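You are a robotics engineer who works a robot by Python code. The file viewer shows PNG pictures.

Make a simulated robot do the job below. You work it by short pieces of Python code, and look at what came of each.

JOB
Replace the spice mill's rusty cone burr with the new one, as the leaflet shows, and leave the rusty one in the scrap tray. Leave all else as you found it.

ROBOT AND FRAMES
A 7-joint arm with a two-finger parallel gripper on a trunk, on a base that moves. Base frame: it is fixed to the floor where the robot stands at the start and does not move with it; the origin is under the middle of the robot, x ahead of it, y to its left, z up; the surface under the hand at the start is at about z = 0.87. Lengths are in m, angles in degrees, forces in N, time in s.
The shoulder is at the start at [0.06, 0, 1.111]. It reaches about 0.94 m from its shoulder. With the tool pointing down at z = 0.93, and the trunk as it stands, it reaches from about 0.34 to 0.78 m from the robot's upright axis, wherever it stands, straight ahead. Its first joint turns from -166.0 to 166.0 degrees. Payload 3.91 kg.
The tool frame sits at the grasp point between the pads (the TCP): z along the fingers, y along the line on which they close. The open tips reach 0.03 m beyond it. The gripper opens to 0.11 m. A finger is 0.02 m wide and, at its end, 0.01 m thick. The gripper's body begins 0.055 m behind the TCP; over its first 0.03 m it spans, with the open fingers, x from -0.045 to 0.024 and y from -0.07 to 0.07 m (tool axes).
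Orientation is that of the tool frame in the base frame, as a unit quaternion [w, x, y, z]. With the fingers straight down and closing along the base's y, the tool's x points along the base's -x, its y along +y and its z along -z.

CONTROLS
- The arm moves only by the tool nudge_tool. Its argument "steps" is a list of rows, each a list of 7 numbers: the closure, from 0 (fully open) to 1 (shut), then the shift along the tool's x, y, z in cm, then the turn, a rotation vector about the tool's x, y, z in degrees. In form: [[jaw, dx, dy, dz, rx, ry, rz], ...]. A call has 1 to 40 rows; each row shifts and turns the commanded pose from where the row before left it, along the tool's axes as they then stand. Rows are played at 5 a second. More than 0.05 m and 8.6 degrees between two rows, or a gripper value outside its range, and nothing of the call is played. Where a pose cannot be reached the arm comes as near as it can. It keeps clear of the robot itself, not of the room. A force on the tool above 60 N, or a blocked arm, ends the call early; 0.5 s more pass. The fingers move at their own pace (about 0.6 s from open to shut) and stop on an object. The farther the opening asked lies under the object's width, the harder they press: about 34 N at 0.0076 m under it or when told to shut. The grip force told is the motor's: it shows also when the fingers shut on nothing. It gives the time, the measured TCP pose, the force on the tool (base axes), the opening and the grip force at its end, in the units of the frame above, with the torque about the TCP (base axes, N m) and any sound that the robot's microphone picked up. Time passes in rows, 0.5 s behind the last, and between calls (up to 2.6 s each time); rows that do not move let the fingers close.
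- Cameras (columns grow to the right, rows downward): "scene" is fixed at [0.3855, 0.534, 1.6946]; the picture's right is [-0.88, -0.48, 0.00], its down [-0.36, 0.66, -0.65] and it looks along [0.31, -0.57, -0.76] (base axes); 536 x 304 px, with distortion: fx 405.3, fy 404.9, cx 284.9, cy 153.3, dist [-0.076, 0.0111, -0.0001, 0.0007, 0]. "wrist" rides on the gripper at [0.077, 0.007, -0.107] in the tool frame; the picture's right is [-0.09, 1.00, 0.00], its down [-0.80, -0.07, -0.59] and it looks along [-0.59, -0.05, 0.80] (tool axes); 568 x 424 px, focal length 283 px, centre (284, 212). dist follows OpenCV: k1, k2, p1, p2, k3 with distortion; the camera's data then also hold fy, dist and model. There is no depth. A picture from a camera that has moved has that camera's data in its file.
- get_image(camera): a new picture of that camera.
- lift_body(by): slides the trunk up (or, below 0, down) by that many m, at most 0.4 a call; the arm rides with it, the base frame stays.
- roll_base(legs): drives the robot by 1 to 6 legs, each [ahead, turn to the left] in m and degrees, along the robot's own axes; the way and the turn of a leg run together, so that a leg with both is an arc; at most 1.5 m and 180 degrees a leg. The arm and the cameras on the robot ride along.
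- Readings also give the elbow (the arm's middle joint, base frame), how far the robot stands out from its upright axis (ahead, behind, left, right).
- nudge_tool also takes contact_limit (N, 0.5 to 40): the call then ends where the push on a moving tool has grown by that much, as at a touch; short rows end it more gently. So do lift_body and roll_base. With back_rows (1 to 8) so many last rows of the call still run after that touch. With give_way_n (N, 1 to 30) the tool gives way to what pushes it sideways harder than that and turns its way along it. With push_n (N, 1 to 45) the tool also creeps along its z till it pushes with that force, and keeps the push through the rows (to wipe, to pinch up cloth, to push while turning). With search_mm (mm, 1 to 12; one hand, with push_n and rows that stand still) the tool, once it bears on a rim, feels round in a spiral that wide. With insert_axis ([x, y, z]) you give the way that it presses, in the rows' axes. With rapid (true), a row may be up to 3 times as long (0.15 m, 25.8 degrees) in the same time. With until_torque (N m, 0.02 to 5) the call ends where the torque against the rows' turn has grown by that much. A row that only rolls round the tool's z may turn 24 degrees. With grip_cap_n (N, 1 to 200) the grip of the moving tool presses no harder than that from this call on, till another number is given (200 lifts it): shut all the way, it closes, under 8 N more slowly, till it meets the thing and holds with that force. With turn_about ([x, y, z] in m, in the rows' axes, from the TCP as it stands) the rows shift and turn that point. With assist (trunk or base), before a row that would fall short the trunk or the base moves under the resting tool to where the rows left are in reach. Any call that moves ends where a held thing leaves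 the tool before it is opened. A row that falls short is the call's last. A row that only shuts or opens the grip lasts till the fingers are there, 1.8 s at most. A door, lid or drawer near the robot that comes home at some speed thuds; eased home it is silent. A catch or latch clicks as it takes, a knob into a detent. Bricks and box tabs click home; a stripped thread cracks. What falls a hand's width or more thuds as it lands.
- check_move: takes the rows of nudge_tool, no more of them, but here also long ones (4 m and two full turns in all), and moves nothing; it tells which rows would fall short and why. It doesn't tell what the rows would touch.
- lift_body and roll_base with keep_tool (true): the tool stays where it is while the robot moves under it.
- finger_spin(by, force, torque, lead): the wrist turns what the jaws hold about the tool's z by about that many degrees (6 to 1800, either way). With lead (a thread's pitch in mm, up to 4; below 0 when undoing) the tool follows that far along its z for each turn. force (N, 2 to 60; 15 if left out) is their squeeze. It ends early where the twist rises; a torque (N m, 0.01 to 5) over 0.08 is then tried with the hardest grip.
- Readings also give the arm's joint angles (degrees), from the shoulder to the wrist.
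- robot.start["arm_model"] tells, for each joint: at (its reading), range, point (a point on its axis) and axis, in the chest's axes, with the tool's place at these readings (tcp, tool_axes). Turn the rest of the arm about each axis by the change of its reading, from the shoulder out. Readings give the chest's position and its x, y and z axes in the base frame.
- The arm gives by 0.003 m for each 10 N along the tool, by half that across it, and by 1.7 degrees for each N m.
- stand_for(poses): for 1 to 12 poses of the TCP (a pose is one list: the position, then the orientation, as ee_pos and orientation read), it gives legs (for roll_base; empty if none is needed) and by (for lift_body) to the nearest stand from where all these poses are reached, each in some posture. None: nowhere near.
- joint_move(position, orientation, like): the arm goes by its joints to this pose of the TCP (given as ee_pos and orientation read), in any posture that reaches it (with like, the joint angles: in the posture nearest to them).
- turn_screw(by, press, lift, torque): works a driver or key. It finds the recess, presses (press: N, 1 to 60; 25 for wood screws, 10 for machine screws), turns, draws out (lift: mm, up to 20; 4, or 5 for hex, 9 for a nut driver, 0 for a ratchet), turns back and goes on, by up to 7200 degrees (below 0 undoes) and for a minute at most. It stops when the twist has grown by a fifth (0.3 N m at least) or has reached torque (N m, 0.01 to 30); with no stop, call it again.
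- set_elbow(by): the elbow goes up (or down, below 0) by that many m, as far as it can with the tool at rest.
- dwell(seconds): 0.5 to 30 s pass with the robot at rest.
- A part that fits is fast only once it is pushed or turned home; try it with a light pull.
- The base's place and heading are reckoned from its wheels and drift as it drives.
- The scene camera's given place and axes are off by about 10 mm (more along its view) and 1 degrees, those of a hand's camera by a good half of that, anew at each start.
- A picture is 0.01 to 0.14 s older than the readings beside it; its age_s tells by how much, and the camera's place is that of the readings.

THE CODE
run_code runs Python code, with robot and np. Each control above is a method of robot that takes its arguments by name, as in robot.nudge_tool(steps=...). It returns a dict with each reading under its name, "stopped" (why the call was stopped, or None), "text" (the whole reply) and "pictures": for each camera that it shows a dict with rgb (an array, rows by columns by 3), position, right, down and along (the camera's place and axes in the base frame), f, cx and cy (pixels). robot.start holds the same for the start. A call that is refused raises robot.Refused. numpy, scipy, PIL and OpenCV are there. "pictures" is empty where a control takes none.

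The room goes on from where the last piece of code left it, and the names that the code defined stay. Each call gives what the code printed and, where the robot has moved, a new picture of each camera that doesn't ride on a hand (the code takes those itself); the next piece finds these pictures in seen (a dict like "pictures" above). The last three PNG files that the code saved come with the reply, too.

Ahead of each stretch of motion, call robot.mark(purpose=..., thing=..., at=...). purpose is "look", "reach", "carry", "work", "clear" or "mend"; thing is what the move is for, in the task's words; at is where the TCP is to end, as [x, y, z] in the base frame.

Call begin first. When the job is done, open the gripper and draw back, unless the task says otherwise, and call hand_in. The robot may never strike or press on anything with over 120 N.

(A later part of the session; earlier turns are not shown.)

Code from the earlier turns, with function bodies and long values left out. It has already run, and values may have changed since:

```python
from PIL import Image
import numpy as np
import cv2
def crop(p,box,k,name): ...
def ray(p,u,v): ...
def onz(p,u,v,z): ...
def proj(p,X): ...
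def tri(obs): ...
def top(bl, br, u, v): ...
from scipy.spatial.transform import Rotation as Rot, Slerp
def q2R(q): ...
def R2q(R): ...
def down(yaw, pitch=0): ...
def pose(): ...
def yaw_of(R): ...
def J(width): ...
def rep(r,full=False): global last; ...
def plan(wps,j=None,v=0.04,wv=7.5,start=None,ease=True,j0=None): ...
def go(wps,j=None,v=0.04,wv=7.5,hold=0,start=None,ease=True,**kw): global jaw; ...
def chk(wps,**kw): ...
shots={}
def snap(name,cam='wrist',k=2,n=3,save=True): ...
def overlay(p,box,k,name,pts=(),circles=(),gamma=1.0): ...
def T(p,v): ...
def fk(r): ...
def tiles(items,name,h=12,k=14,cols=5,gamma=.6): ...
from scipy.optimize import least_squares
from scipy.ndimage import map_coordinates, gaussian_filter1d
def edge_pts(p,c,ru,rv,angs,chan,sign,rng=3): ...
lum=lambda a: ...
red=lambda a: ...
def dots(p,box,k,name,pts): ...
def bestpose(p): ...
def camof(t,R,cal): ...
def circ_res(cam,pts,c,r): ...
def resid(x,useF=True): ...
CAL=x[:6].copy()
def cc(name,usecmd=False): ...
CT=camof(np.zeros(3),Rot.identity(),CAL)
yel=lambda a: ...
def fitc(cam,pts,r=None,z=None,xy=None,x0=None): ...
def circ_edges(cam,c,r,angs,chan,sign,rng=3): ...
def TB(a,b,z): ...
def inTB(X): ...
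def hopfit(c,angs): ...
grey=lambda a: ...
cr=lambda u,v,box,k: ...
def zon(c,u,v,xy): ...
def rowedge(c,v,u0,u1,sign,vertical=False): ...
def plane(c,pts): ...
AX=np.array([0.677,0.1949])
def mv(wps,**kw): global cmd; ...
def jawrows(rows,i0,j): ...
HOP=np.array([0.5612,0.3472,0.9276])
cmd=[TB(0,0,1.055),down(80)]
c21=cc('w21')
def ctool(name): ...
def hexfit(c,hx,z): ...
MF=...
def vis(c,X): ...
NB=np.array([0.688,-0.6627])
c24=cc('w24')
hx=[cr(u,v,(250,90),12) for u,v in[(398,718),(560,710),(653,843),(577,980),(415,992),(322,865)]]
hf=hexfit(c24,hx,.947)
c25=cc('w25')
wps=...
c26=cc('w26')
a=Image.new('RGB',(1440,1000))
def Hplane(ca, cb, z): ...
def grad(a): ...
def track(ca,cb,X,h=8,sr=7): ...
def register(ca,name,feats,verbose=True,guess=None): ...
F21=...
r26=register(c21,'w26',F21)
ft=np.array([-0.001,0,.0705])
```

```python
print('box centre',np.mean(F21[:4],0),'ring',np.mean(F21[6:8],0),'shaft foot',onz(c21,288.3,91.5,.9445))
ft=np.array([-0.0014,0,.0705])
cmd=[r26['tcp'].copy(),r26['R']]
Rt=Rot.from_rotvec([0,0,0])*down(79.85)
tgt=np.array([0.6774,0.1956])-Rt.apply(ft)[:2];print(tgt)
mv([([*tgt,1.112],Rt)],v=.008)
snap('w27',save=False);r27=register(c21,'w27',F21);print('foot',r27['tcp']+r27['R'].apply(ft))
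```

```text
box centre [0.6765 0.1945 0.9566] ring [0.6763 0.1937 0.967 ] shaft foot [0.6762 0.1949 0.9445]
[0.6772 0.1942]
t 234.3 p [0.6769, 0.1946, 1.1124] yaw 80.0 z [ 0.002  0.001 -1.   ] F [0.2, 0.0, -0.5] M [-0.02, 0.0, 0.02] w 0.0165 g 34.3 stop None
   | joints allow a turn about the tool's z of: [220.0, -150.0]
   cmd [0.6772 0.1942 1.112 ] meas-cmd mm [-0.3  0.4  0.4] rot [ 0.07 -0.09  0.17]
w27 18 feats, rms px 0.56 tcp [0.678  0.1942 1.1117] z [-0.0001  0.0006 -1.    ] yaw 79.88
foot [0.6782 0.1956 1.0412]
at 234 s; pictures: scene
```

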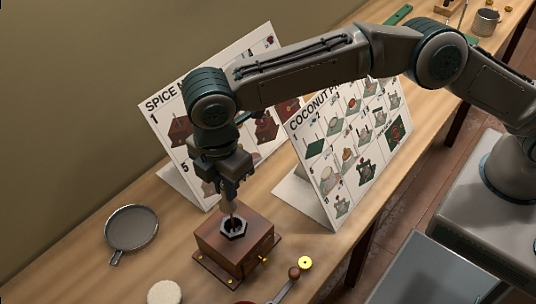

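```python
def line_edges(c,A,B,ts,rng=3.0):
    a=np.log(cv2.GaussianBlur(c['rgb'].astype(np.float32),(0,0),.5)+10);out=[]
    for t in ts:
        X=A+t*(B-A);q=proj(c,X);d=proj(c,X+(B-A)*.01)-q;d/=np.linalg.norm(d);n=np.array([-d[1],d[0]])
        if not(5<q[0]<562 and 4<q[1]<250): continue
        ss=np.arange(-rng,rng+.01,.1);val=0
        for o in(-1.5,0,1.5):
            P=q+o*d+ss[:,None]*n;val=val+np.array([map_coordinates(a[...,0]-a[...,1],[P[:,1],P[:,0]],order=3)])[0]
        g=np.abs(np.gradient(gaussian_filter1d(val,4)));i=np.argmax(g)
        if 1<i<len(ss)-2: out.append(q+ss[i]*n)
    return np.array(out)
# hand-picked box corners and shaft tip (prediction + offset read from the tiles)
def off(n,k,dx,dy): return proj(cc(n),MF[k])+np.array([dx,dy])/14
OB={'w10':{'bFR':(-3,3),'bRR':(-8,8),'leaf':(-5,2),'tip':(-4,3)},
'w15':{'bFR':(5,-2),'bRR':(-8,-4),'bRL':(-10,2),'bFL':(4,8),'leaf':(-8,-2),'tip':(-7,0)},
'w16':{'bFR':(26,-30),'bRR':(-2,-30),'leaf':(-3,-19),'tip':(12,-27)},
'w17':{'bFR':(22,3),'bRR':(19,3),'leaf':(11,-2),'tip':(20,-2)},
'w19':{'bFR':(35,9),'bRR':(29,1),'leaf':(21,-2),'tip':(31,0)},
'w20':{'bFR':(45,-12),'bRR':(5,-18),'bRL':(8,7),'bFL':(25,9),'leaf':(0,-2),'tip':(23,5)},
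'w21':{'bFR':(14,-10),'bRR':(2,-16),'bRL':(-3,-9),'bFL':(6,2),'leaf':(1,-14)}}
OBS={n:{k:off(n,k,*d) for k,d in o.items()} for n,o in OB.items()}
c26=cc('w26');c27=cc('w27')
for n,c in(('w26',r26),('w27',r27)):
    OBS[n]={}
    for k in OBS['w21']:
        X=onz(c21,*OBS['w21'][k],MF[k][2]);OBS[n][k]=track(c21,c,X)[0]
names=list(OBS);BP2={n:bestpose(shots[n]) for n in names}
def res2(x):
    ax=x[:2];zt,zb_,hb2,yb=x[2:6];leaf=x[6:9];dp=x[9:].reshape(-1,6)
    e1=np.array([np.cos(yb),np.sin(yb)]);e2=np.array([-e1[1],e1[0]])
    P={'bFR':np.r_[ax+hb2*(-e1-e2),zb_],'bRR':np.r_[ax+hb2*(e1-e2),zb_],'bRL':np.r_[ax+hb2*(e1+e2),zb_],'bFL':np.r_[ax+hb2*(-e1+e2),zb_],'leaf':leaf,'tip':np.r_[ax,zt]}
    R=[dp[:,:3].ravel()/.0008,dp[:,3:].ravel()/np.radians(.2)]
    for i,n in enumerate(names):
        c=camof(BP2[n][0]+dp[i,:3],Rot.from_rotvec(dp[i,3:])*BP2[n][1],CAL)
        for k,q in OBS[n].items(): R.append((proj(c,P[k])-q)/.3)
    return np.concatenate(R)
so=least_squares(res2,np.r_[AX,1.0355,.9566,.06,np.radians(-10),MF['leaf'],np.zeros(6*len(names))],x_scale=.001,loss='soft_l1');x2=so.x
print('cost',so.cost,len(so.fun),'axis',x2[:2],'tip,box,half',x2[2:5],np.degrees(x2[5]),x2[6:9])
PO={}
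for i,n in enumerate(names):
    dp=x2[9+6*i:15+6*i];t=BP2[n][0]+dp[:3];R=Rot.from_rotvec(dp[3:])*BP2[n][1];PO[n]=(t,R)
    print(n,t,R.as_matrix()[:,2],'tip in tool mm',(R.inv().apply(np.r_[x2[:3]]-t)*1000).round(1),'axis at foot',(R.inv().apply(np.r_[x2[:2],t[2]-.0705]-t)*1000).round(1))
crop(shots['w27'],(250,60,330,160),10,'a.png')
```

```text
cost 8.21338972426081 140 axis [0.6766 0.1951] tip,box,half [1.0353 0.9568 0.0599] -10.079275813047266 [0.792  0.1544 0.8751]
w10 [0.6767 0.1947 1.0776] [-0.0002 -0.0001 -1.    ] tip in tool mm [-0.4  0.3 42.3] axis at foot [-0.4  0.3 70.5]
w15 [0.6764 0.1928 1.0514] [ 0.0021  0.0097 -1.    ] tip in tool mm [-2.1  0.3 16.2] axis at foot [-1.6  0.3 70.5]
w16 [0.6768 0.1958 1.0159] [-0.0027 -0.0045 -1.    ] tip in tool mm [  0.8   0.1 -19.4] axis at foot [ 0.3 -0.  70.5]
w17 [0.677  0.195  1.0587] [-0.0042 -0.0064 -1.    ] tip in tool mm [-0.2  0.4 23.4] axis at foot [-0.5  0.3 70.5]
w19 [0.6773 0.1948 1.0552] [ 0.0055  0.0041 -1.    ] tip in tool mm [-0.1  0.9 19.9] axis at foot [ 0.2  1.2 70.5]
w20 [0.676  0.1938 1.0142] [ 0.0047  0.0029 -1.    ] tip in tool mm [ -1.5  -0.4 -21.1] axis at foot [-1.1 -0.1 70.5]
w21 [0.6768 0.1948 1.124 ] [ 0.0039  0.0036 -1.    ] tip in tool mm [ 0.1  0.6 88.7] axis at foot [-0.   0.6 70.5]
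w26 [0.6745 0.1942 1.1272] [ 0.0029 -0.0011 -1.    ] tip in tool mm [-1.4 -1.6 91.9] axis at foot [-1.3 -1.7 70.5]
w27 [0.6775 0.1949 1.1119] [ 0.0025 -0.0002 -1.    ] tip in tool mm [-0.1  1.2 76.6] axis at foot [-0.1  1.2 70.5]
at 234 s; pictures: a.png
```

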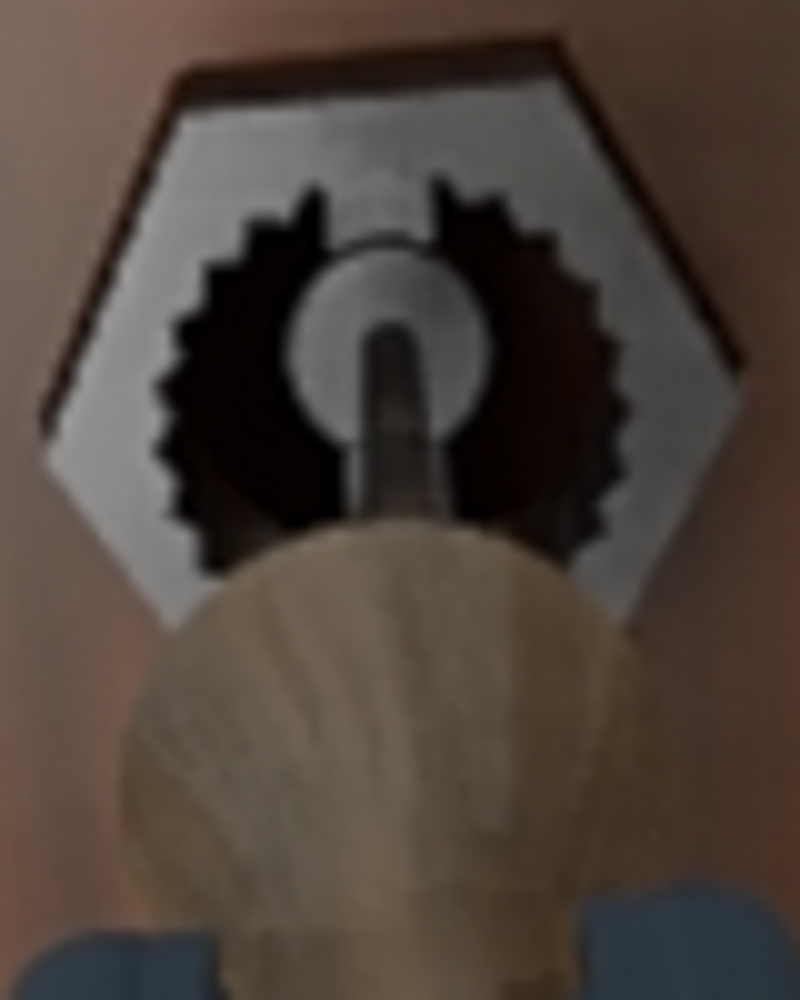

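```python
AX=x2[:2].copy()
cmd=[PO['w27'][0].copy(),Rot.from_rotvec([0.0003,-0.002,0])*down(79.9)]
Rt=down(79.9);tgt=AX-Rt.apply([-0.0013,0,0])[:2];print(tgt)
r=mv([([*tgt,1.1085],Rt),([*tgt,1.094],None)],v=[.002,.002],ease=False,contact_limit=3)
if not r['stopped']:
    r=mv([([*tgt,1.022],None),([*tgt,1.008],None)],v=[.005,.002],ease=False,contact_limit=5)
snap('w28');c28=cc('w28');print(c28['tcp']);crop(shots['w28'],(220,100,360,260),7,'a.png')
```

```text
[0.6763 0.1938]
t 236.1 p [0.6758, 0.194, 1.105] yaw 80.0 z [ 0.002  0.001 -1.   ] F [0.2, 0.6, -1.7] M [-0.03, -0.01, 0.0] w 0.0165 g 34.1 stop stopped in row 6: the force on the tool changed by as much as was asked; the commanded pose now lies on the row's line, as far along as the tool got
   | joints allow a turn about the tool's z of: [220.0, -150.0]
   | stopped in row 6: the force on the tool changed by as much as was asked; the commanded pose now lies on the row's line, as far along as the tool got
   cmd [0.6763 0.1938 1.105 ] meas-cmd mm [-0.5  0.2  0. ] rot [ 0.07 -0.09  0.12]
[0.6759 0.1945 1.1054]
at 236 s; pictures: scene, w28.png, a.png
```

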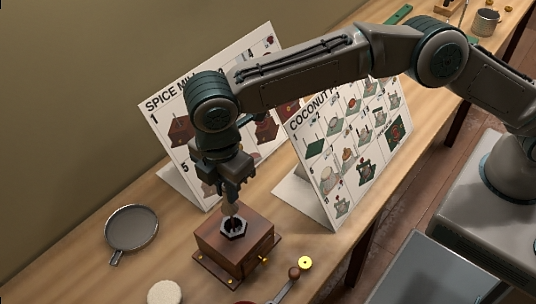

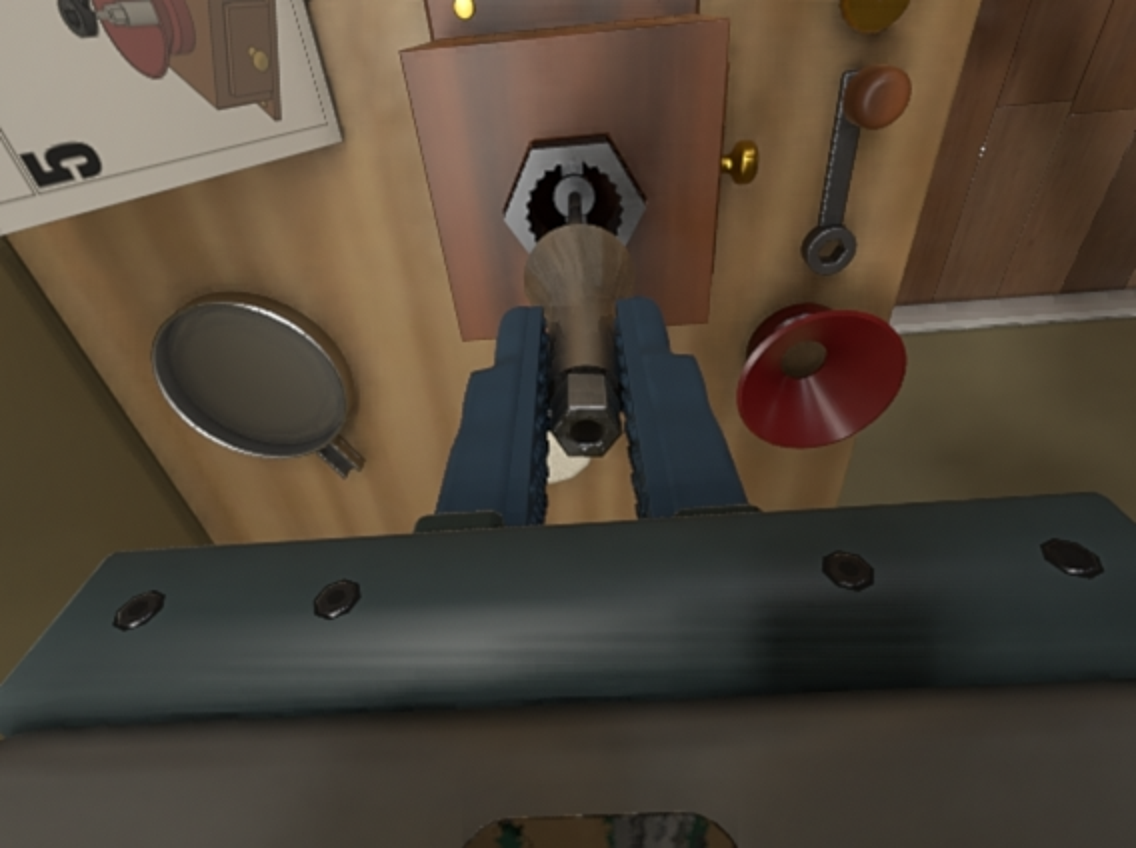

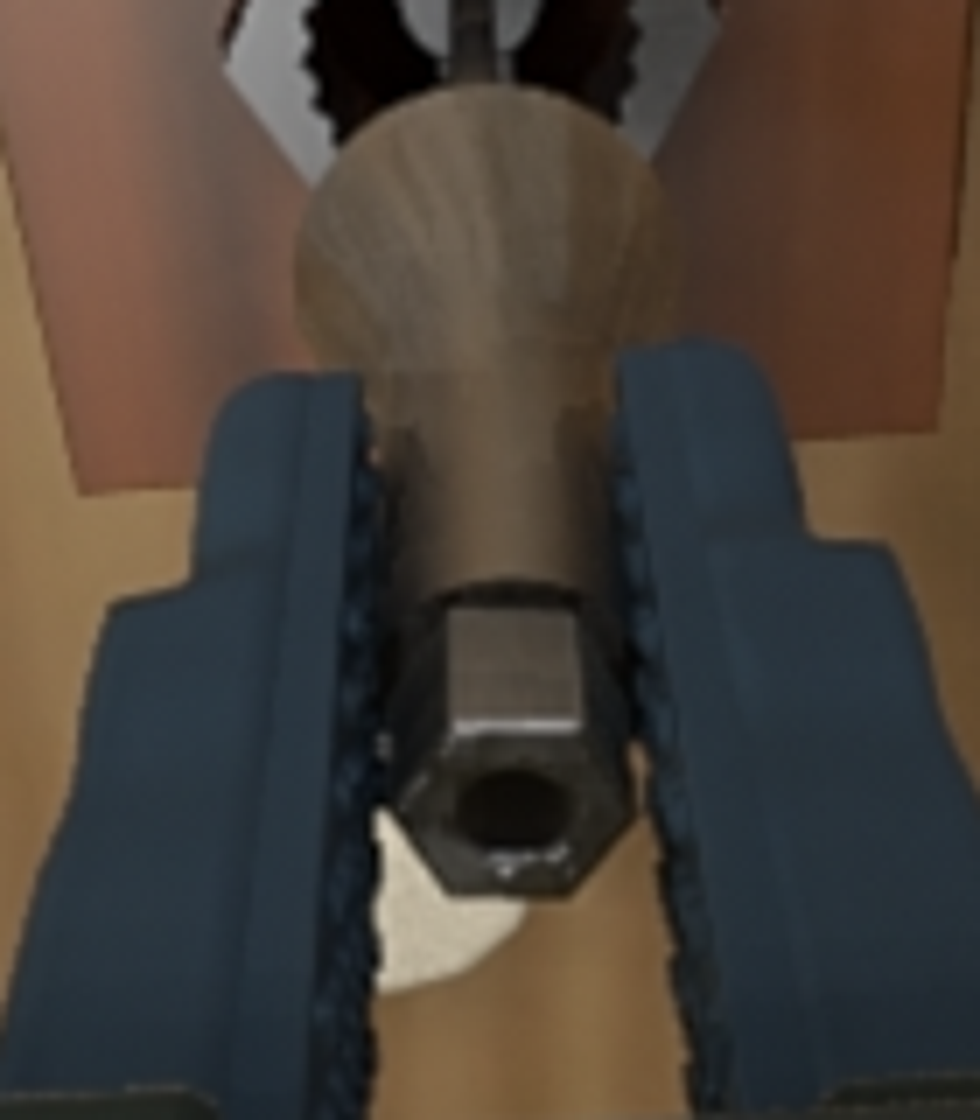

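```python
e1=np.array([np.cos(x2[5]),np.sin(x2[5])]);e2=np.array([-e1[1],e1[0]])
MP={'bFR':np.r_[AX+x2[4]*(-e1-e2),x2[3]],'bRR':np.r_[AX+x2[4]*(e1-e2),x2[3]],'bRL':np.r_[AX+x2[4]*(e1+e2),x2[3]],'bFL':np.r_[AX+x2[4]*(-e1+e2),x2[3]],'leaf':x2[6:9]}
TIP=x2[:3].copy()
def fixed(n):
    c=camof(*PO[n],CAL);c.update(rgb=shots[n]['rgb'],tcp=PO[n][0],R=PO[n][1]);return c
def locate(name,ref='w21',keys=None,extra=()):
    ca=fixed(ref);feats=[onz(ca,*OBS[ref][k],MP[k][2]) for k in (keys or MP) if k in OBS[ref]]+list(extra)
    c=register(ca,name,feats);print('   tip in tool mm',(c['R'].inv().apply(TIP-c['tcp'])*1000).round(2));return c
f21=fixed('w21')
EX=[onz(f21,u,v,z) for u,v,z in [(268,67,.967),(304,64,.967),(255,100,.967),(322,94,.967),(288,85,.9445)]]
for n in('w21','w26','w27','w28'):
    r28=locate(n);r28=locate(n,extra=EX)
a=Image.new('RGB',(1600,1000))
for i,n in enumerate(('w27','w28')): a.paste(Image.fromarray(shots[n]['rgb']).crop((250,60,330,160)).resize((800,1000),Image.BICUBIC),(800*i,0))
a.save('a.png')
```

```text
w21 5 feats, rms px 0.02 tcp [0.6769 0.1949 1.124 ] z [ 0.0033  0.003  -1.    ] yaw 79.94
   tip in tool mm [ 0.13  0.67 88.72]
w21 10 feats, rms px 0.03 tcp [0.6769 0.1948 1.124 ] z [ 0.0033  0.0033 -1.    ] yaw 79.94
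   tip in tool mm [ 0.09  0.66 88.72]
w26 5 feats, rms px 0.08 tcp [0.6747 0.194  1.1272] z [ 0.0021  0.     -1.    ] yaw 79.98
   tip in tool mm [-1.42 -1.47 91.96]
w26 10 feats, rms px 0.09 tcp [0.6745 0.194  1.1273] z [ 0.0025 -0.0003 -1.    ] yaw 79.99
   tip in tool mm [-1.41 -1.56 92.03]
w27 5 feats, rms px 0.09 tcp [0.6775 0.1946 1.1117] z [ 0.0027  0.0015 -1.    ] yaw 79.98
   tip in tool mm [-0.22  1.24 76.42]
w27 10 feats, rms px 0.09 tcp [0.6774 0.1948 1.1118] z [ 0.0032  0.0006 -1.    ] yaw 79.98
   tip in tool mm [-0.12  1.13 76.46]
w28 5 feats, rms px 0.05 tcp [0.6756 0.1941 1.1054] z [ 0.0025 -0.0003 -1.    ] yaw 79.99
   tip in tool mm [-1.15 -0.59 70.12]
w28 10 feats, rms px 0.07 tcp [0.6756 0.1943 1.1055] z [ 0.0024 -0.0011 -1.    ] yaw 80.00
   tip in tool mm [-1.05 -0.64 70.23]
at 236 s; pictures: a.png
```

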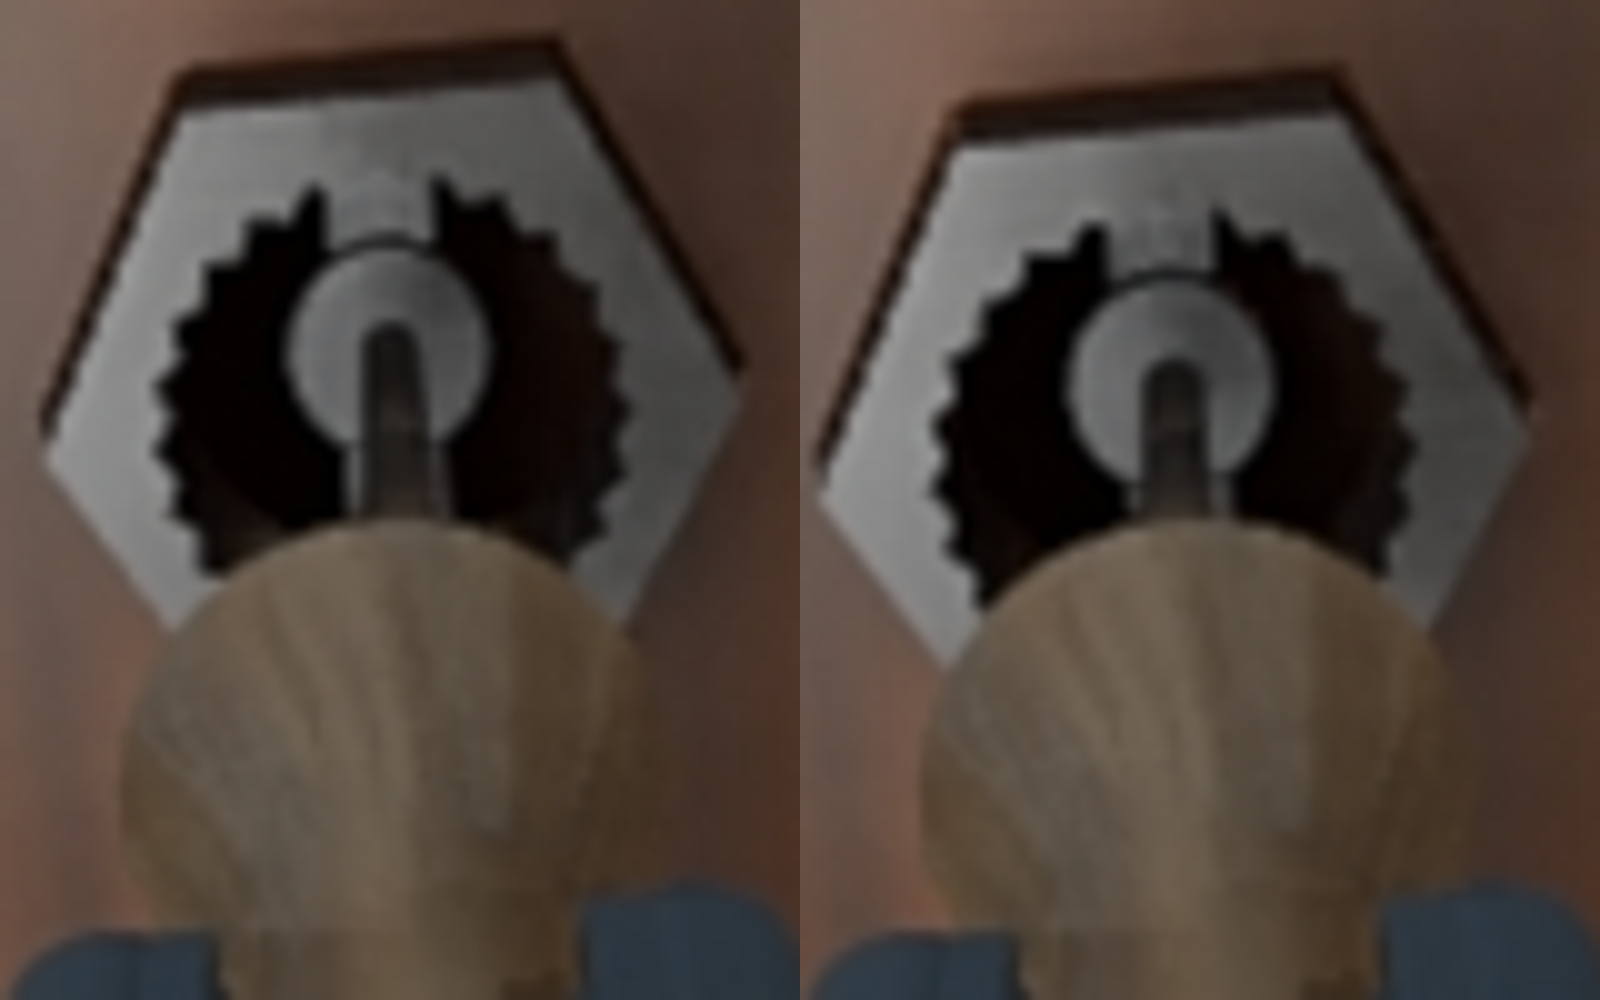

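```python
d=Rt.apply([0.0002,-0.0007,0])[:2];tgt=cmd[0][:2]+d
r=mv([([*tgt,cmd[0][2]+.0003],None),([*tgt,1.094],None)],v=[.0005,.0015],ease=False,contact_limit=4)
if not r['stopped']:
    r=mv([([*tgt,1.022],None),([*tgt,1.008],None)],v=[.005,.002],ease=False,contact_limit=5)
snap('w29');c29=cc('w29');print(c29['tcp']);crop(shots['w29'],(220,100,360,260),7,'a.png')
if c29['tcp'][2]>1.09: locate('w29',extra=EX)
```

```text
t 238.4 p [0.6768, 0.1929, 1.0938] yaw 80.0 z [-0.002  0.006 -1.   ] F [0.2, -0.5, -1.5] M [-0.06, 0.01, 0.0] w 0.0165 g 34.0 stop None
   | joints allow a turn about the tool's z of: [220.0, -150.0]
   cmd [0.677  0.1935 1.094 ] meas-cmd mm [-0.2 -0.6 -0.2] rot [0.34 0.13 0.12]
t 243.1 p [0.6754, 0.1939, 1.0155] yaw 80.0 z [-0.002  0.006 -1.   ] F [0.2, -0.7, 1.5] M [-0.01, -0.03, 0.0] w 0.0165 g 33.9 stop stopped in row 21: the force on the tool changed by as much as was asked; the commanded pose now lies on the row's line, as far along as the tool got
   | joints allow a turn about the tool's z of: [230.0, -150.0]
   | stopped in row 21: the force on the tool changed by as much as was asked; the commanded pose now lies on the row's line, as far along as the tool got
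   cmd [0.677  0.1935 1.0155] meas-cmd mm [-1.6  0.4  0. ] rot [0.34 0.13 0.12]
[0.676  0.1938 1.0156]
at 243 s; pictures: scene, w29.png, a.png
```

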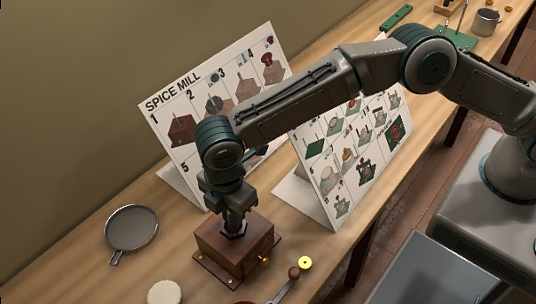

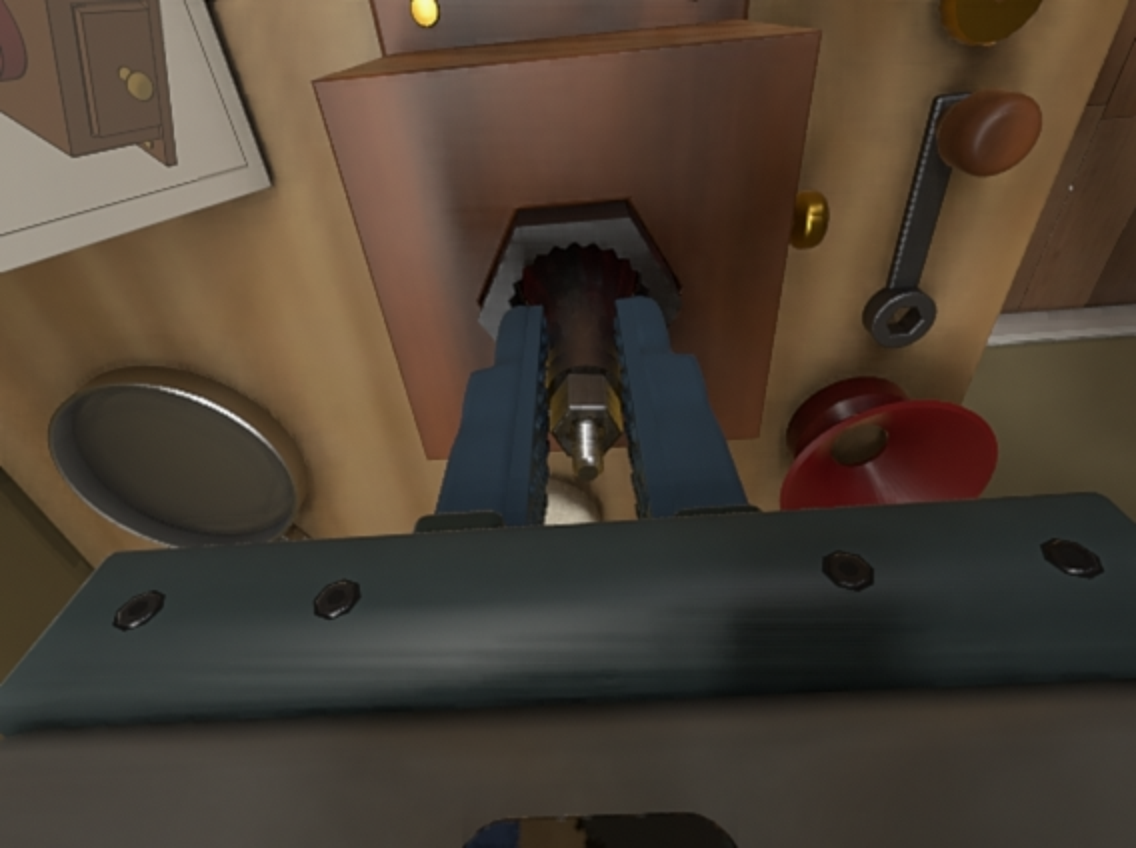

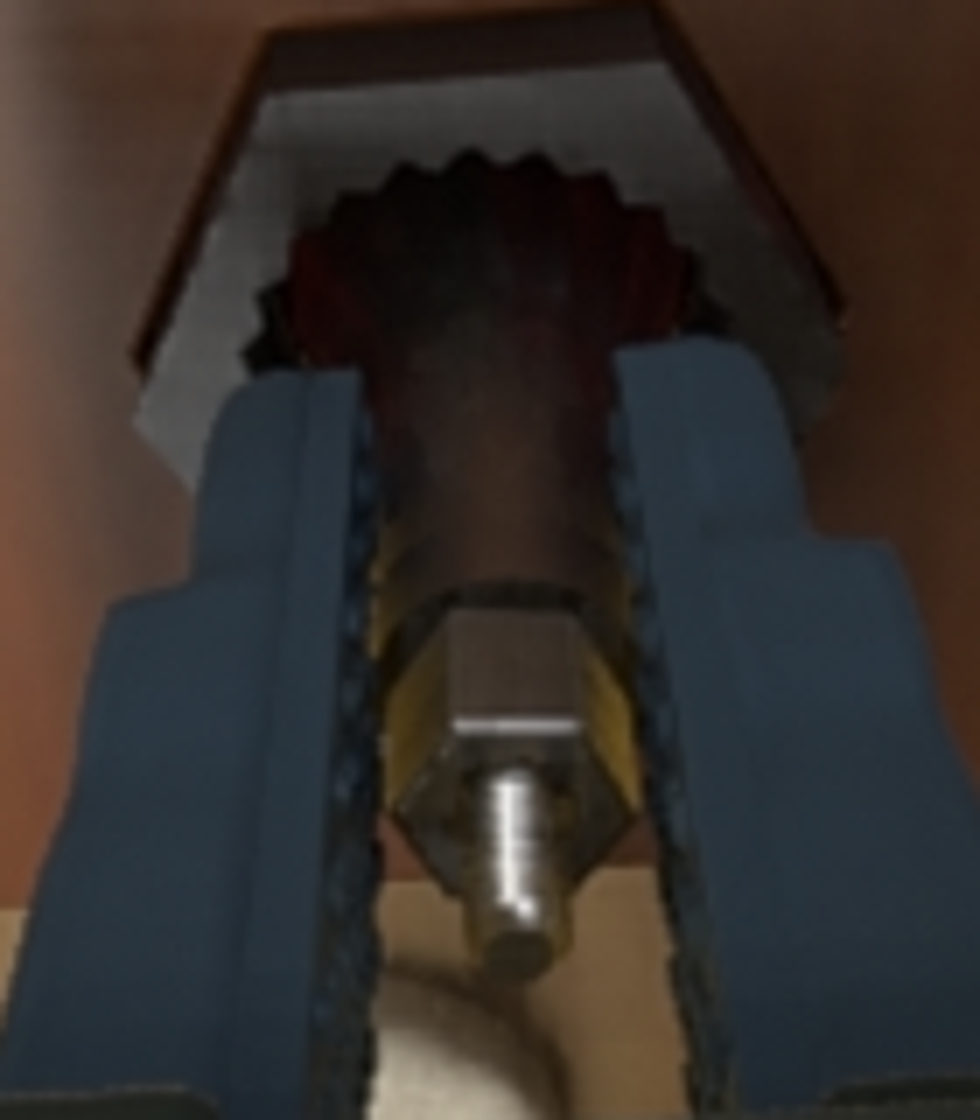

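```python
robot.mark(purpose='clear',thing="new cone burr",at=[float(AX[0]),float(AX[1]),1.08])
rep(robot.nudge_tool(steps=[[J(.04),0,0,0,0,0,0]]));jaw=J(.04)
cmd=[np.array([0.6762,0.1938,1.0153]),down(79.9)]
robot.mark(purpose='reach',thing="spice mill's hopper",at=[float(a) for a in HOP])
wps=[([0.6762,0.1938,1.07],None),(TB(-.03,.03,1.085),None),(TB(-.12,.115,1.05),None),([HOP[0],HOP[1],0.995],None),([HOP[0],HOP[1],0.962],None)]
rows=jawrows(plan(wps,v=[.025,.03,.04,.035,.02],start=tuple(cmd)),3,0)
rep(robot.nudge_tool(steps=rows));jaw=0.0;cmd=[np.array([HOP[0],HOP[1],0.962]),down(79.9)]
snap('w30');c30=cc('w30');print(c30['tcp'])
def rim_in_tool(n,z0,angs):
    t=ctool(n);pts=circ_edges(t,np.array([0,0,z0]),.0502,angs,red,-1,rng=7);f=fitc(t,pts,r=.0502,x0=[0,0,z0])
    pts=circ_edges(t,f[0],.0502,angs,red,-1,rng=2);return fitc(t,pts,r=.0502,x0=f[0])
A1=list(range(-85,86,5))+list(range(150,211,5))
print('now',rim_in_tool('w30',.048,A1));print('w16',rim_in_tool('w16',.014,A1),'w18',rim_in_tool('w18',.014,A1))
```

```text
t 243.4 p [0.6754, 0.1944, 1.0152] yaw 80.0 z [-0.002  0.006 -1.   ] F [-0.7, 0.9, -0.6] M [-0.01, 0.0, -0.04] w 0.0404 g 0.0 stop None
   | mean force: [-0.05, -0.31, 0.02]
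   | joints allow a turn about the tool's z of: [230.0, -150.0]
t 246.5 p [0.5591, 0.3472, 0.9632] yaw 80.0 z [-0.004  0.005 -1.   ] F [0.0, -0.1, -0.4] M [-0.01, -0.01, 0.01] w 0.1099 g 0.0 stop None
   | joints allow a turn about the tool's z of: [200.0, -160.0]
[0.56   0.3474 0.9636]
now (array([ 0.0002, -0.0021,  0.0495]), 0.0502, np.float64(0.29419673206472224))
w16 (array([ 0.0005, -0.    ,  0.0134]), 0.0502, np.float64(0.518226602648062)) w18 (array([ 0.0005, -0.    ,  0.0134]), 0.0502, np.float64(0.41347620442496014))
at 247 s; pictures: scene, w30.png
```

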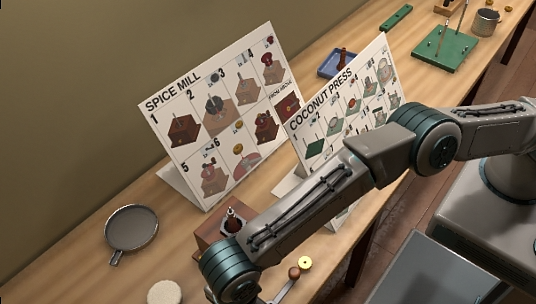

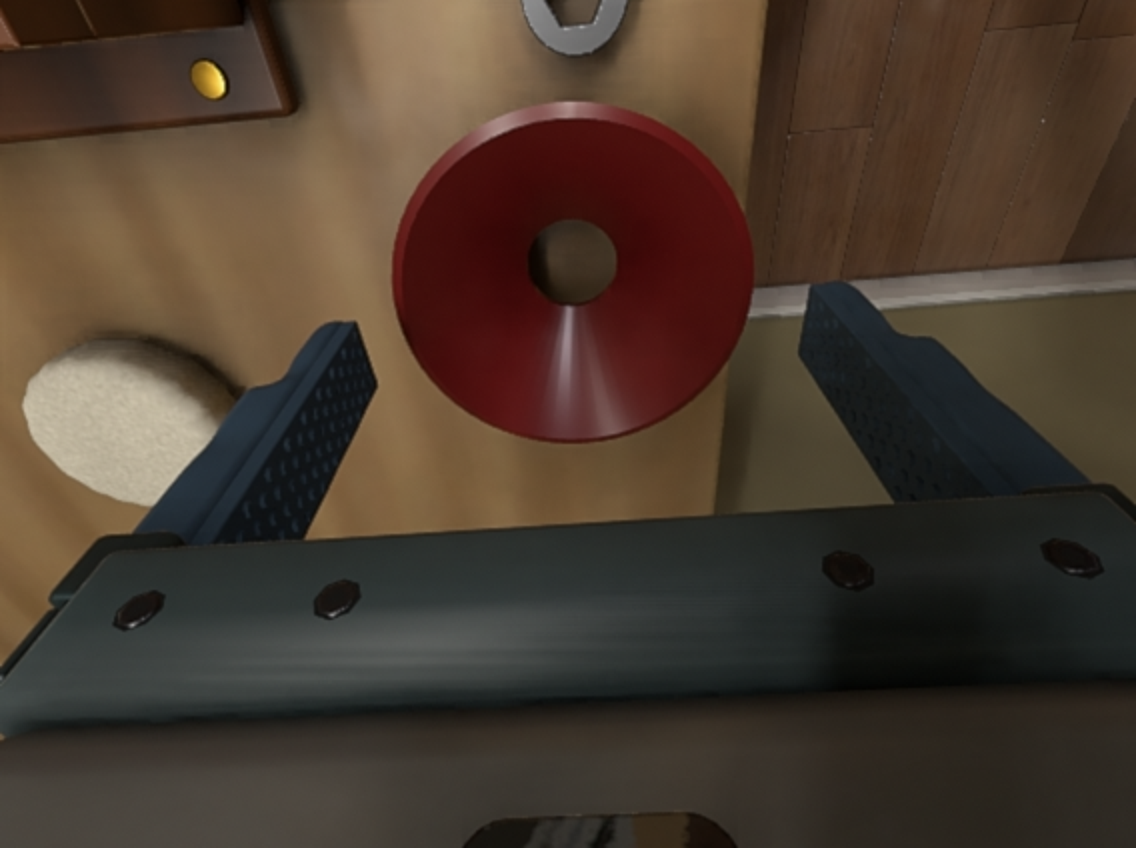

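```python
p=cmd[0]+cmd[1].apply([0.0002,-0.0019,0.0361])
mv([([p[0],p[1],0.952],None),(p,None)],v=.012)
rep(robot.nudge_tool(steps=[[1,0,0,0,0,0,0]],grip_cap_n=25));jaw=1.0
snap('w31',save=False);print('held',rim_in_tool('w31',.014,A1),cc('w31')['tcp'])
cmd[0]=(cc('w31')['tcp']+HOP)/2
robot.mark(purpose='carry',thing="spice mill's hopper onto the ring burr",at=[float(AX[0]),float(AX[1]),1.0155])
mv([([HOP[0],HOP[1],1.02],None),(TB(-.125,.115,1.08),None),(TB(-.04,.035,1.115),None),(TB(0,0,1.108),None),(TB(0,0,1.06),None)],v=[.03,.04,.04,.025,.018])
snap('w32');print('held',rim_in_tool('w32',.014,A1))
for n in('w17','w32'): r32=locate(n,ref='w17')
```

```text
t 248.2 p [0.5627, 0.3462, 0.9273] yaw 80.0 z [-0.004  0.005 -1.   ] F [0.5, 0.0, -0.6] M [-0.02, 0.01, -0.01] w 0.1099 g 0.0 stop None
   | joints allow a turn about the tool's z of: [210.0, -160.0]
   cmd [0.563  0.3467 0.9259] meas-cmd mm [-0.3 -0.5  1.4] rot [0.26 0.22 0.12]
t 249.0 p [0.5627, 0.3473, 0.9254] yaw 80.0 z [-0.004  0.005 -1.   ] F [0.0, -0.9, 0.4] M [-0.03, -0.08, 0.02] w 0.099 g 22.6 stop None
   | mean force: [0.14, -0.01, 0.36]
   | joints allow a turn about the tool's z of: [210.0, -160.0]
held (array([-0.0007, -0.    ,  0.0126]), 0.0502, np.float64(0.8163729804455745)) [0.5626 0.3466 0.9259]
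t 252.5 p [0.6776, 0.1946, 1.0621] yaw 80.0 z [-0.005  0.003 -1.   ] F [0.6, -0.4, -1.1] M [0.0, 0.04, 0.01] w 0.0993 g 22.4 stop None
   | joints allow a turn about the tool's z of: [220.0, -150.0]
   cmd [0.6766 0.1951 1.06  ] meas-cmd mm [ 1.  -0.5  2.1] rot [0.19 0.31 0.12]
held (array([-0.0008, -0.    ,  0.0127]), 0.0502, np.float64(0.852574385469576))
w17 3 feats, rms px 0.01 tcp [0.6771 0.1951 1.0586] z [-0.0044 -0.0073 -1.    ] yaw 79.89
   tip in tool mm [-0.15  0.44 23.34]
w32 3 feats, rms px 0.03 tcp [0.6776 0.194  1.0602] z [-0.0039  0.0026 -1.    ] yaw 79.97
   tip in tool mm [-0.82  1.13 24.94]
at 252 s; pictures: scene, w32.png
```

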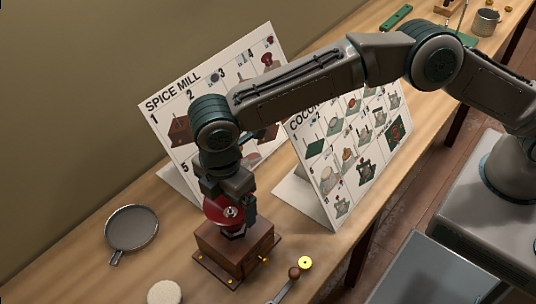

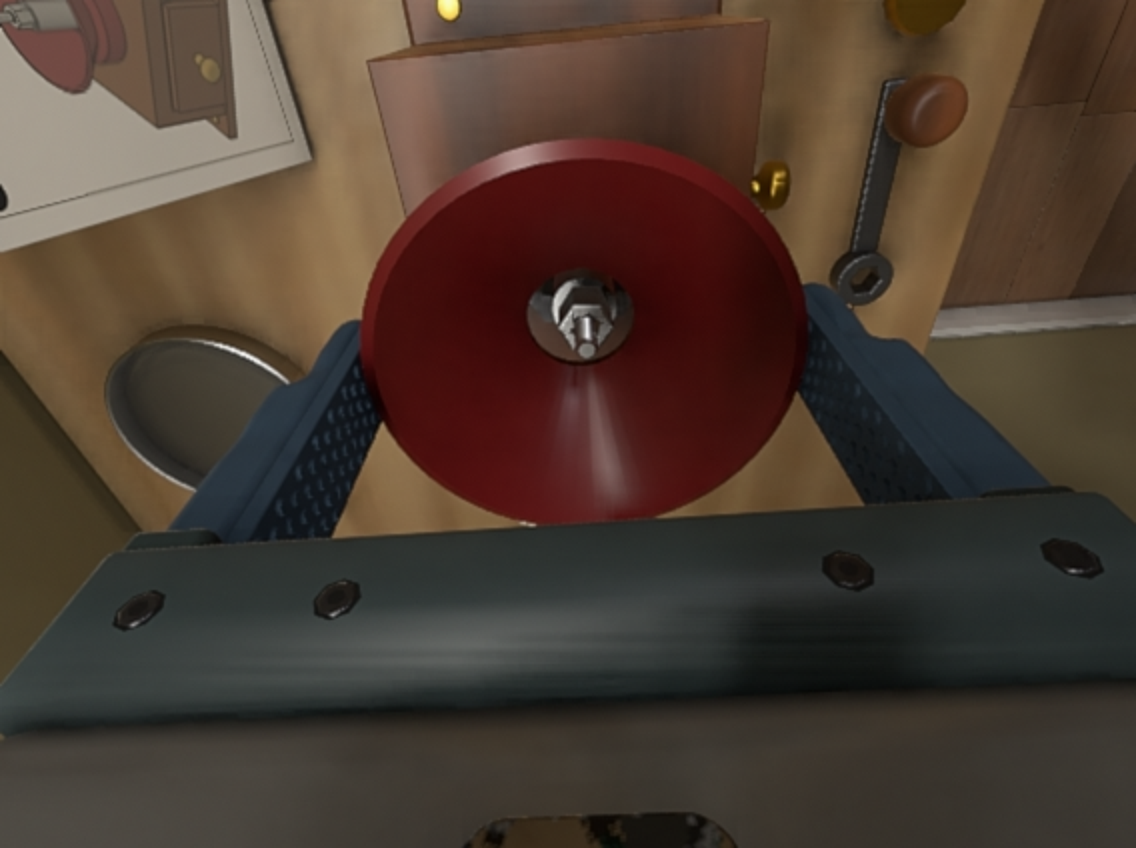

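```python
print('tip seen',onz(CT,292.6,174.0,.0249))
cmd=[r32['tcp'].copy(),Rot.from_rotvec([.003,.003,0])*down(79.95)]
tgt=AX-down(80).apply([-0.0007,0,0])[:2];print(tgt)
mv([([*tgt,1.05],None),([*tgt,1.029],None)],v=.008,contact_limit=4)
snap('w33');r33=locate('w33',ref='w16')
t=ctool('w33');crop(t,(250,120,340,250),8,'a.png')
```

```text
tip seen [-0.0003  0.001   0.0249]
[0.6764 0.1944]
t 254.5 p [0.6763, 0.1957, 1.027] yaw 80.0 z [-0.005  0.003 -1.   ] F [0.4, 0.7, -2.5] M [-0.02, -0.03, 0.0] w 0.0993 g 22.4 stop None
   | joints allow a turn about the tool's z of: [230.0, -150.0]
   cmd [0.6764 0.1944 1.029 ] meas-cmd mm [-0.1  1.3 -2. ] rot [0.02 0.14 0.07]
w33 3 feats, rms px 0.01 tcp [0.677  0.1956 1.0283] z [-0.0025  0.0036 -1.    ] yaw 79.99
   tip in tool mm [ 0.54  0.4  -7.  ]
at 254 s; pictures: scene, w33.png, a.png
```

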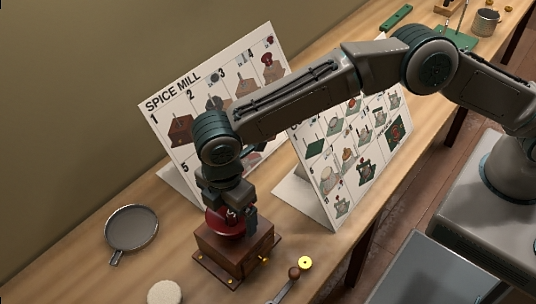

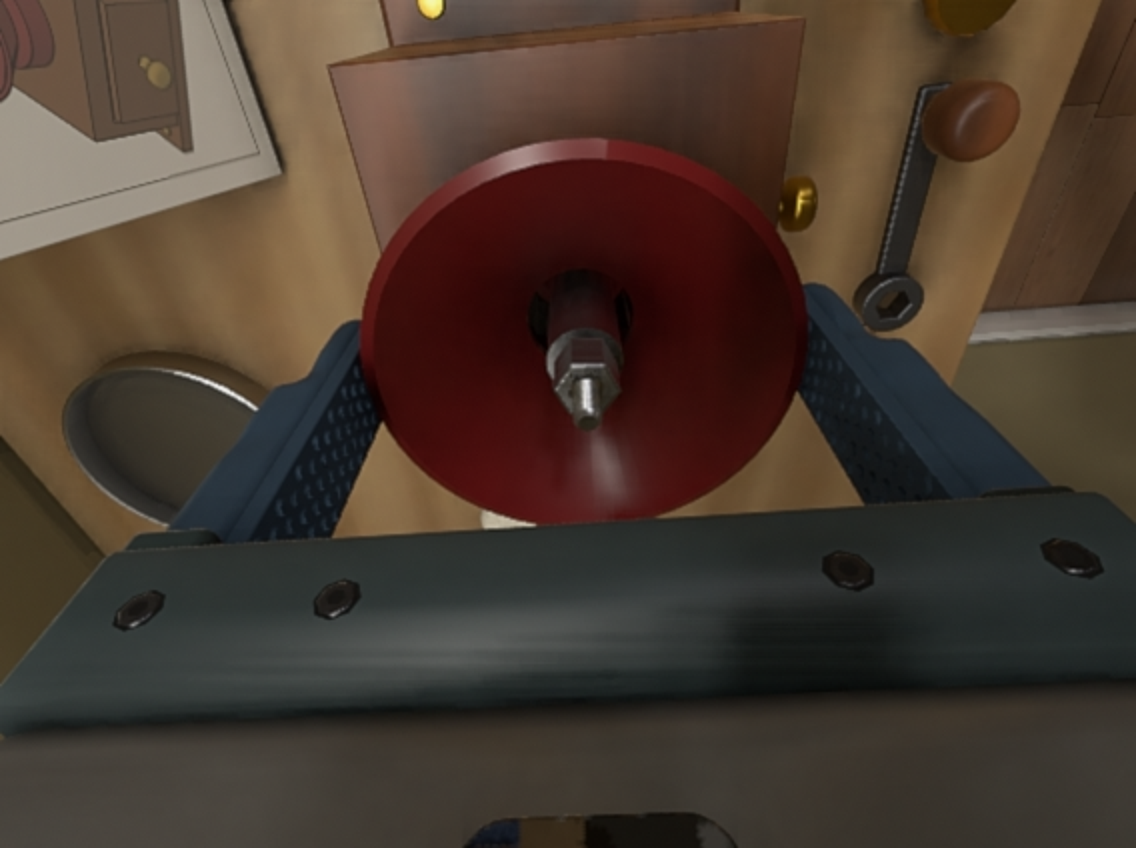

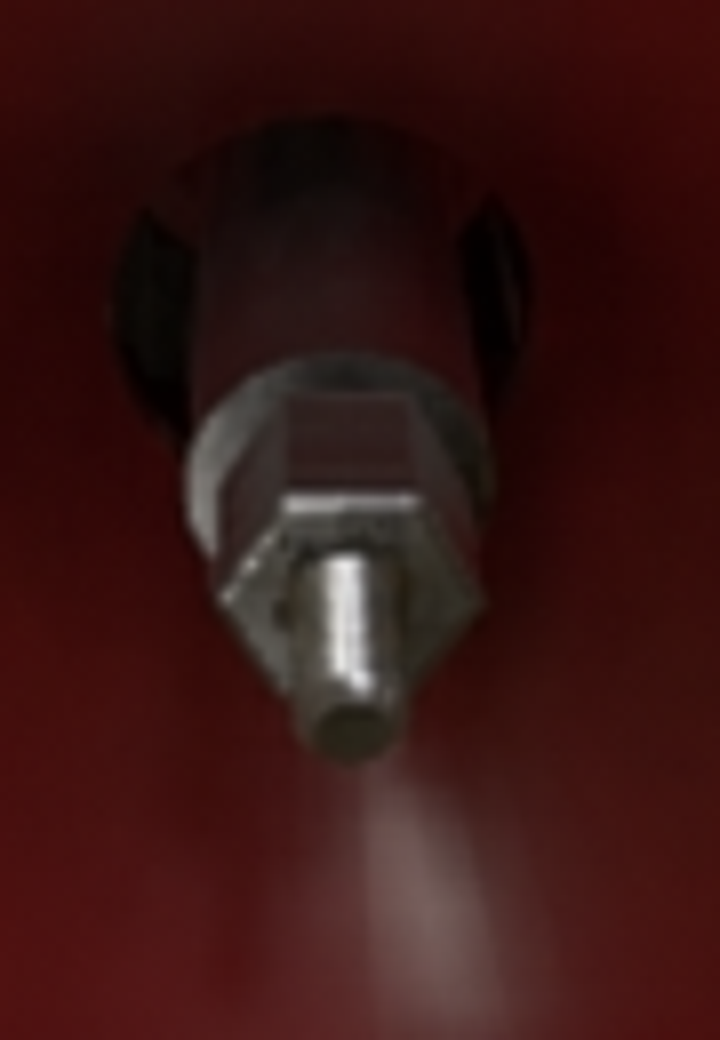

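```python
def tiltfit(n):
    t=ctool(n);out=[]
    pts=circ_edges(t,np.array([-.0003,0,.013]),.0502,list(range(-88,89,4))+list(range(112,150,4))+list(range(210,250,4)),red,-1,rng=5)
    f=fitc(t,pts,r=.0502,x0=[0,0,.013]);res=circ_res(t,pts,f[0],.0502)
    p2=circ_edges(t,np.array([-.0003,0,.042]),.0148,range(0,360,8),red,1,rng=5)
    g=fitc(t,p2,r=.0148,z=.042,x0=[0,0,.042]);g2=fitc(t,p2,z=.042,x0=[0,0,.042,.015])
    print(n,'rim',f,'throat',g2);return pts,p2
for n,fn in(('w18','a.png'),('w31','b.png')):
    pts,p2=tiltfit(n);dots(shots[n],(170,55,415,270),4,fn,np.vstack([pts,p2]))
print(onz(CT,293.9,211.1,-.007))
```

```text
w18 rim (array([ 0.0005, -0.0001,  0.0135]), 0.0502, np.float64(0.47832178171070444)) throat (array([ 0.0014, -0.0001,  0.042 ]), np.float64(0.014142534584360753), np.float64(0.6329623389599952))
w31 rim (array([-0.0008, -0.0001,  0.0123]), 0.0502, np.float64(0.47840020608022804)) throat (array([-0.0002, -0.    ,  0.042 ]), np.float64(0.01415973777981485), np.float64(0.784915742207425))
[ 0.0006  0.0007 -0.007 ]
at 254 s; pictures: a.png, b.png
```

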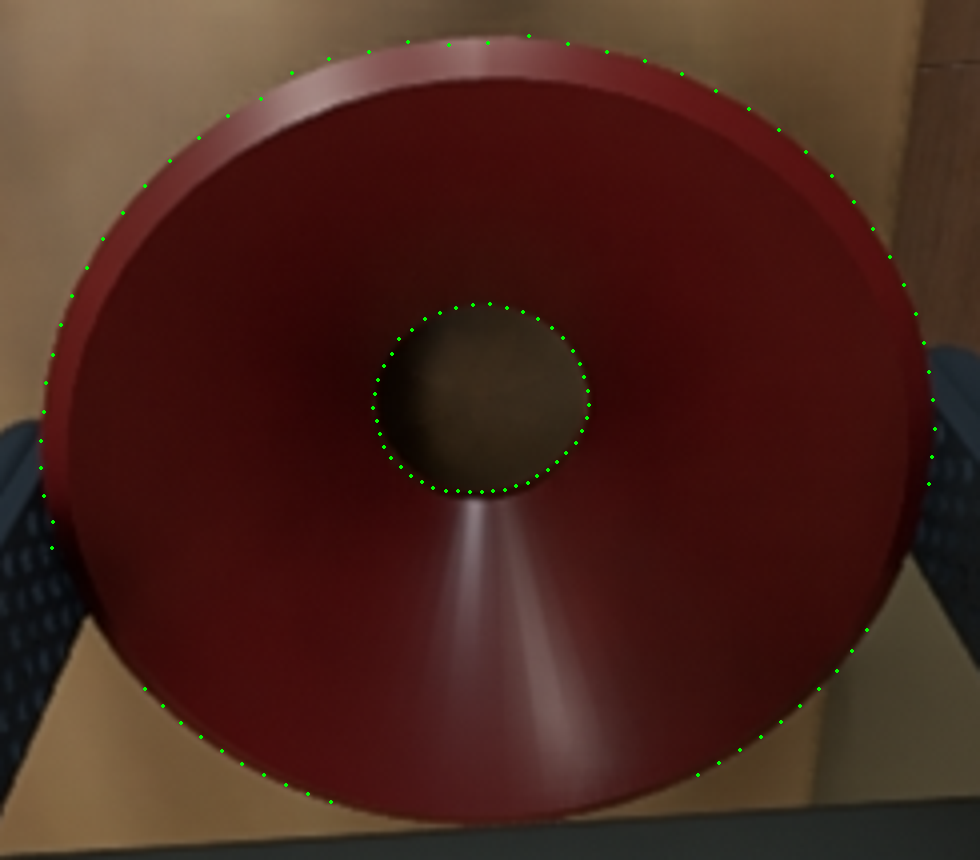

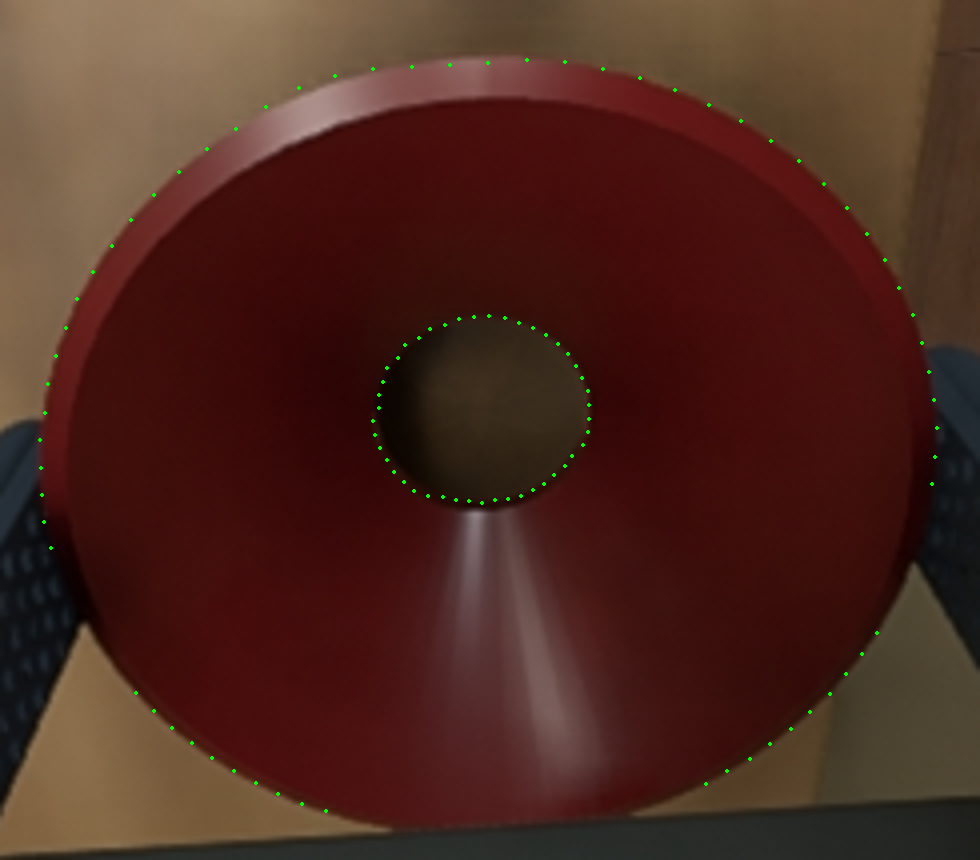

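```python
cmd[0]=r33['tcp'].copy()
tgt=cmd[0][:2]+down(80).apply([0.0012,0.0005,0])[:2]
r=mv([([*tgt,1.0275],None),([*tgt,1.011],None)],v=[.001,.0015],ease=False,contact_limit=6)
snap('w34');r34=locate('w34',ref='w16');tiltfit('w34');
```

```text
t 258.0 p [0.6762, 0.195, 1.0151] yaw 80.0 z [-0.004  0.005 -1.   ] F [2.3, 0.3, -1.4] M [0.04, -0.15, -0.02] w 0.0993 g 21.7 stop stopped in row 13: the force on the tool changed by as much as was asked; the commanded pose now lies on the row's line, as far along as the tool got
   | joints allow a turn about the tool's z of: [230.0, -150.0]
   | heard: snap
   | stopped in row 13: the force on the tool changed by as much as was asked; the commanded pose now lies on the row's line, as far along as the tool got
   cmd [0.6763 0.1945 1.0151] meas-cmd mm [-0.1  0.5  0. ] rot [0.09 0.05 0.07]
w34 3 feats, rms px 0.02 tcp [0.6766 0.1945 1.0143] z [-0.0013  0.0043 -1.    ] yaw 79.97
   tip in tool mm [ -0.68   0.16 -20.95]
w34 rim (array([-0.0008, -0.0001,  0.0123]), 0.0502, np.float64(0.6873515528231543)) throat (array([-0.001 , -0.0004,  0.042 ]), np.float64(0.014313502070580712), np.float64(1.9027300792039203))
at 258 s; pictures: scene, w34.png
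```

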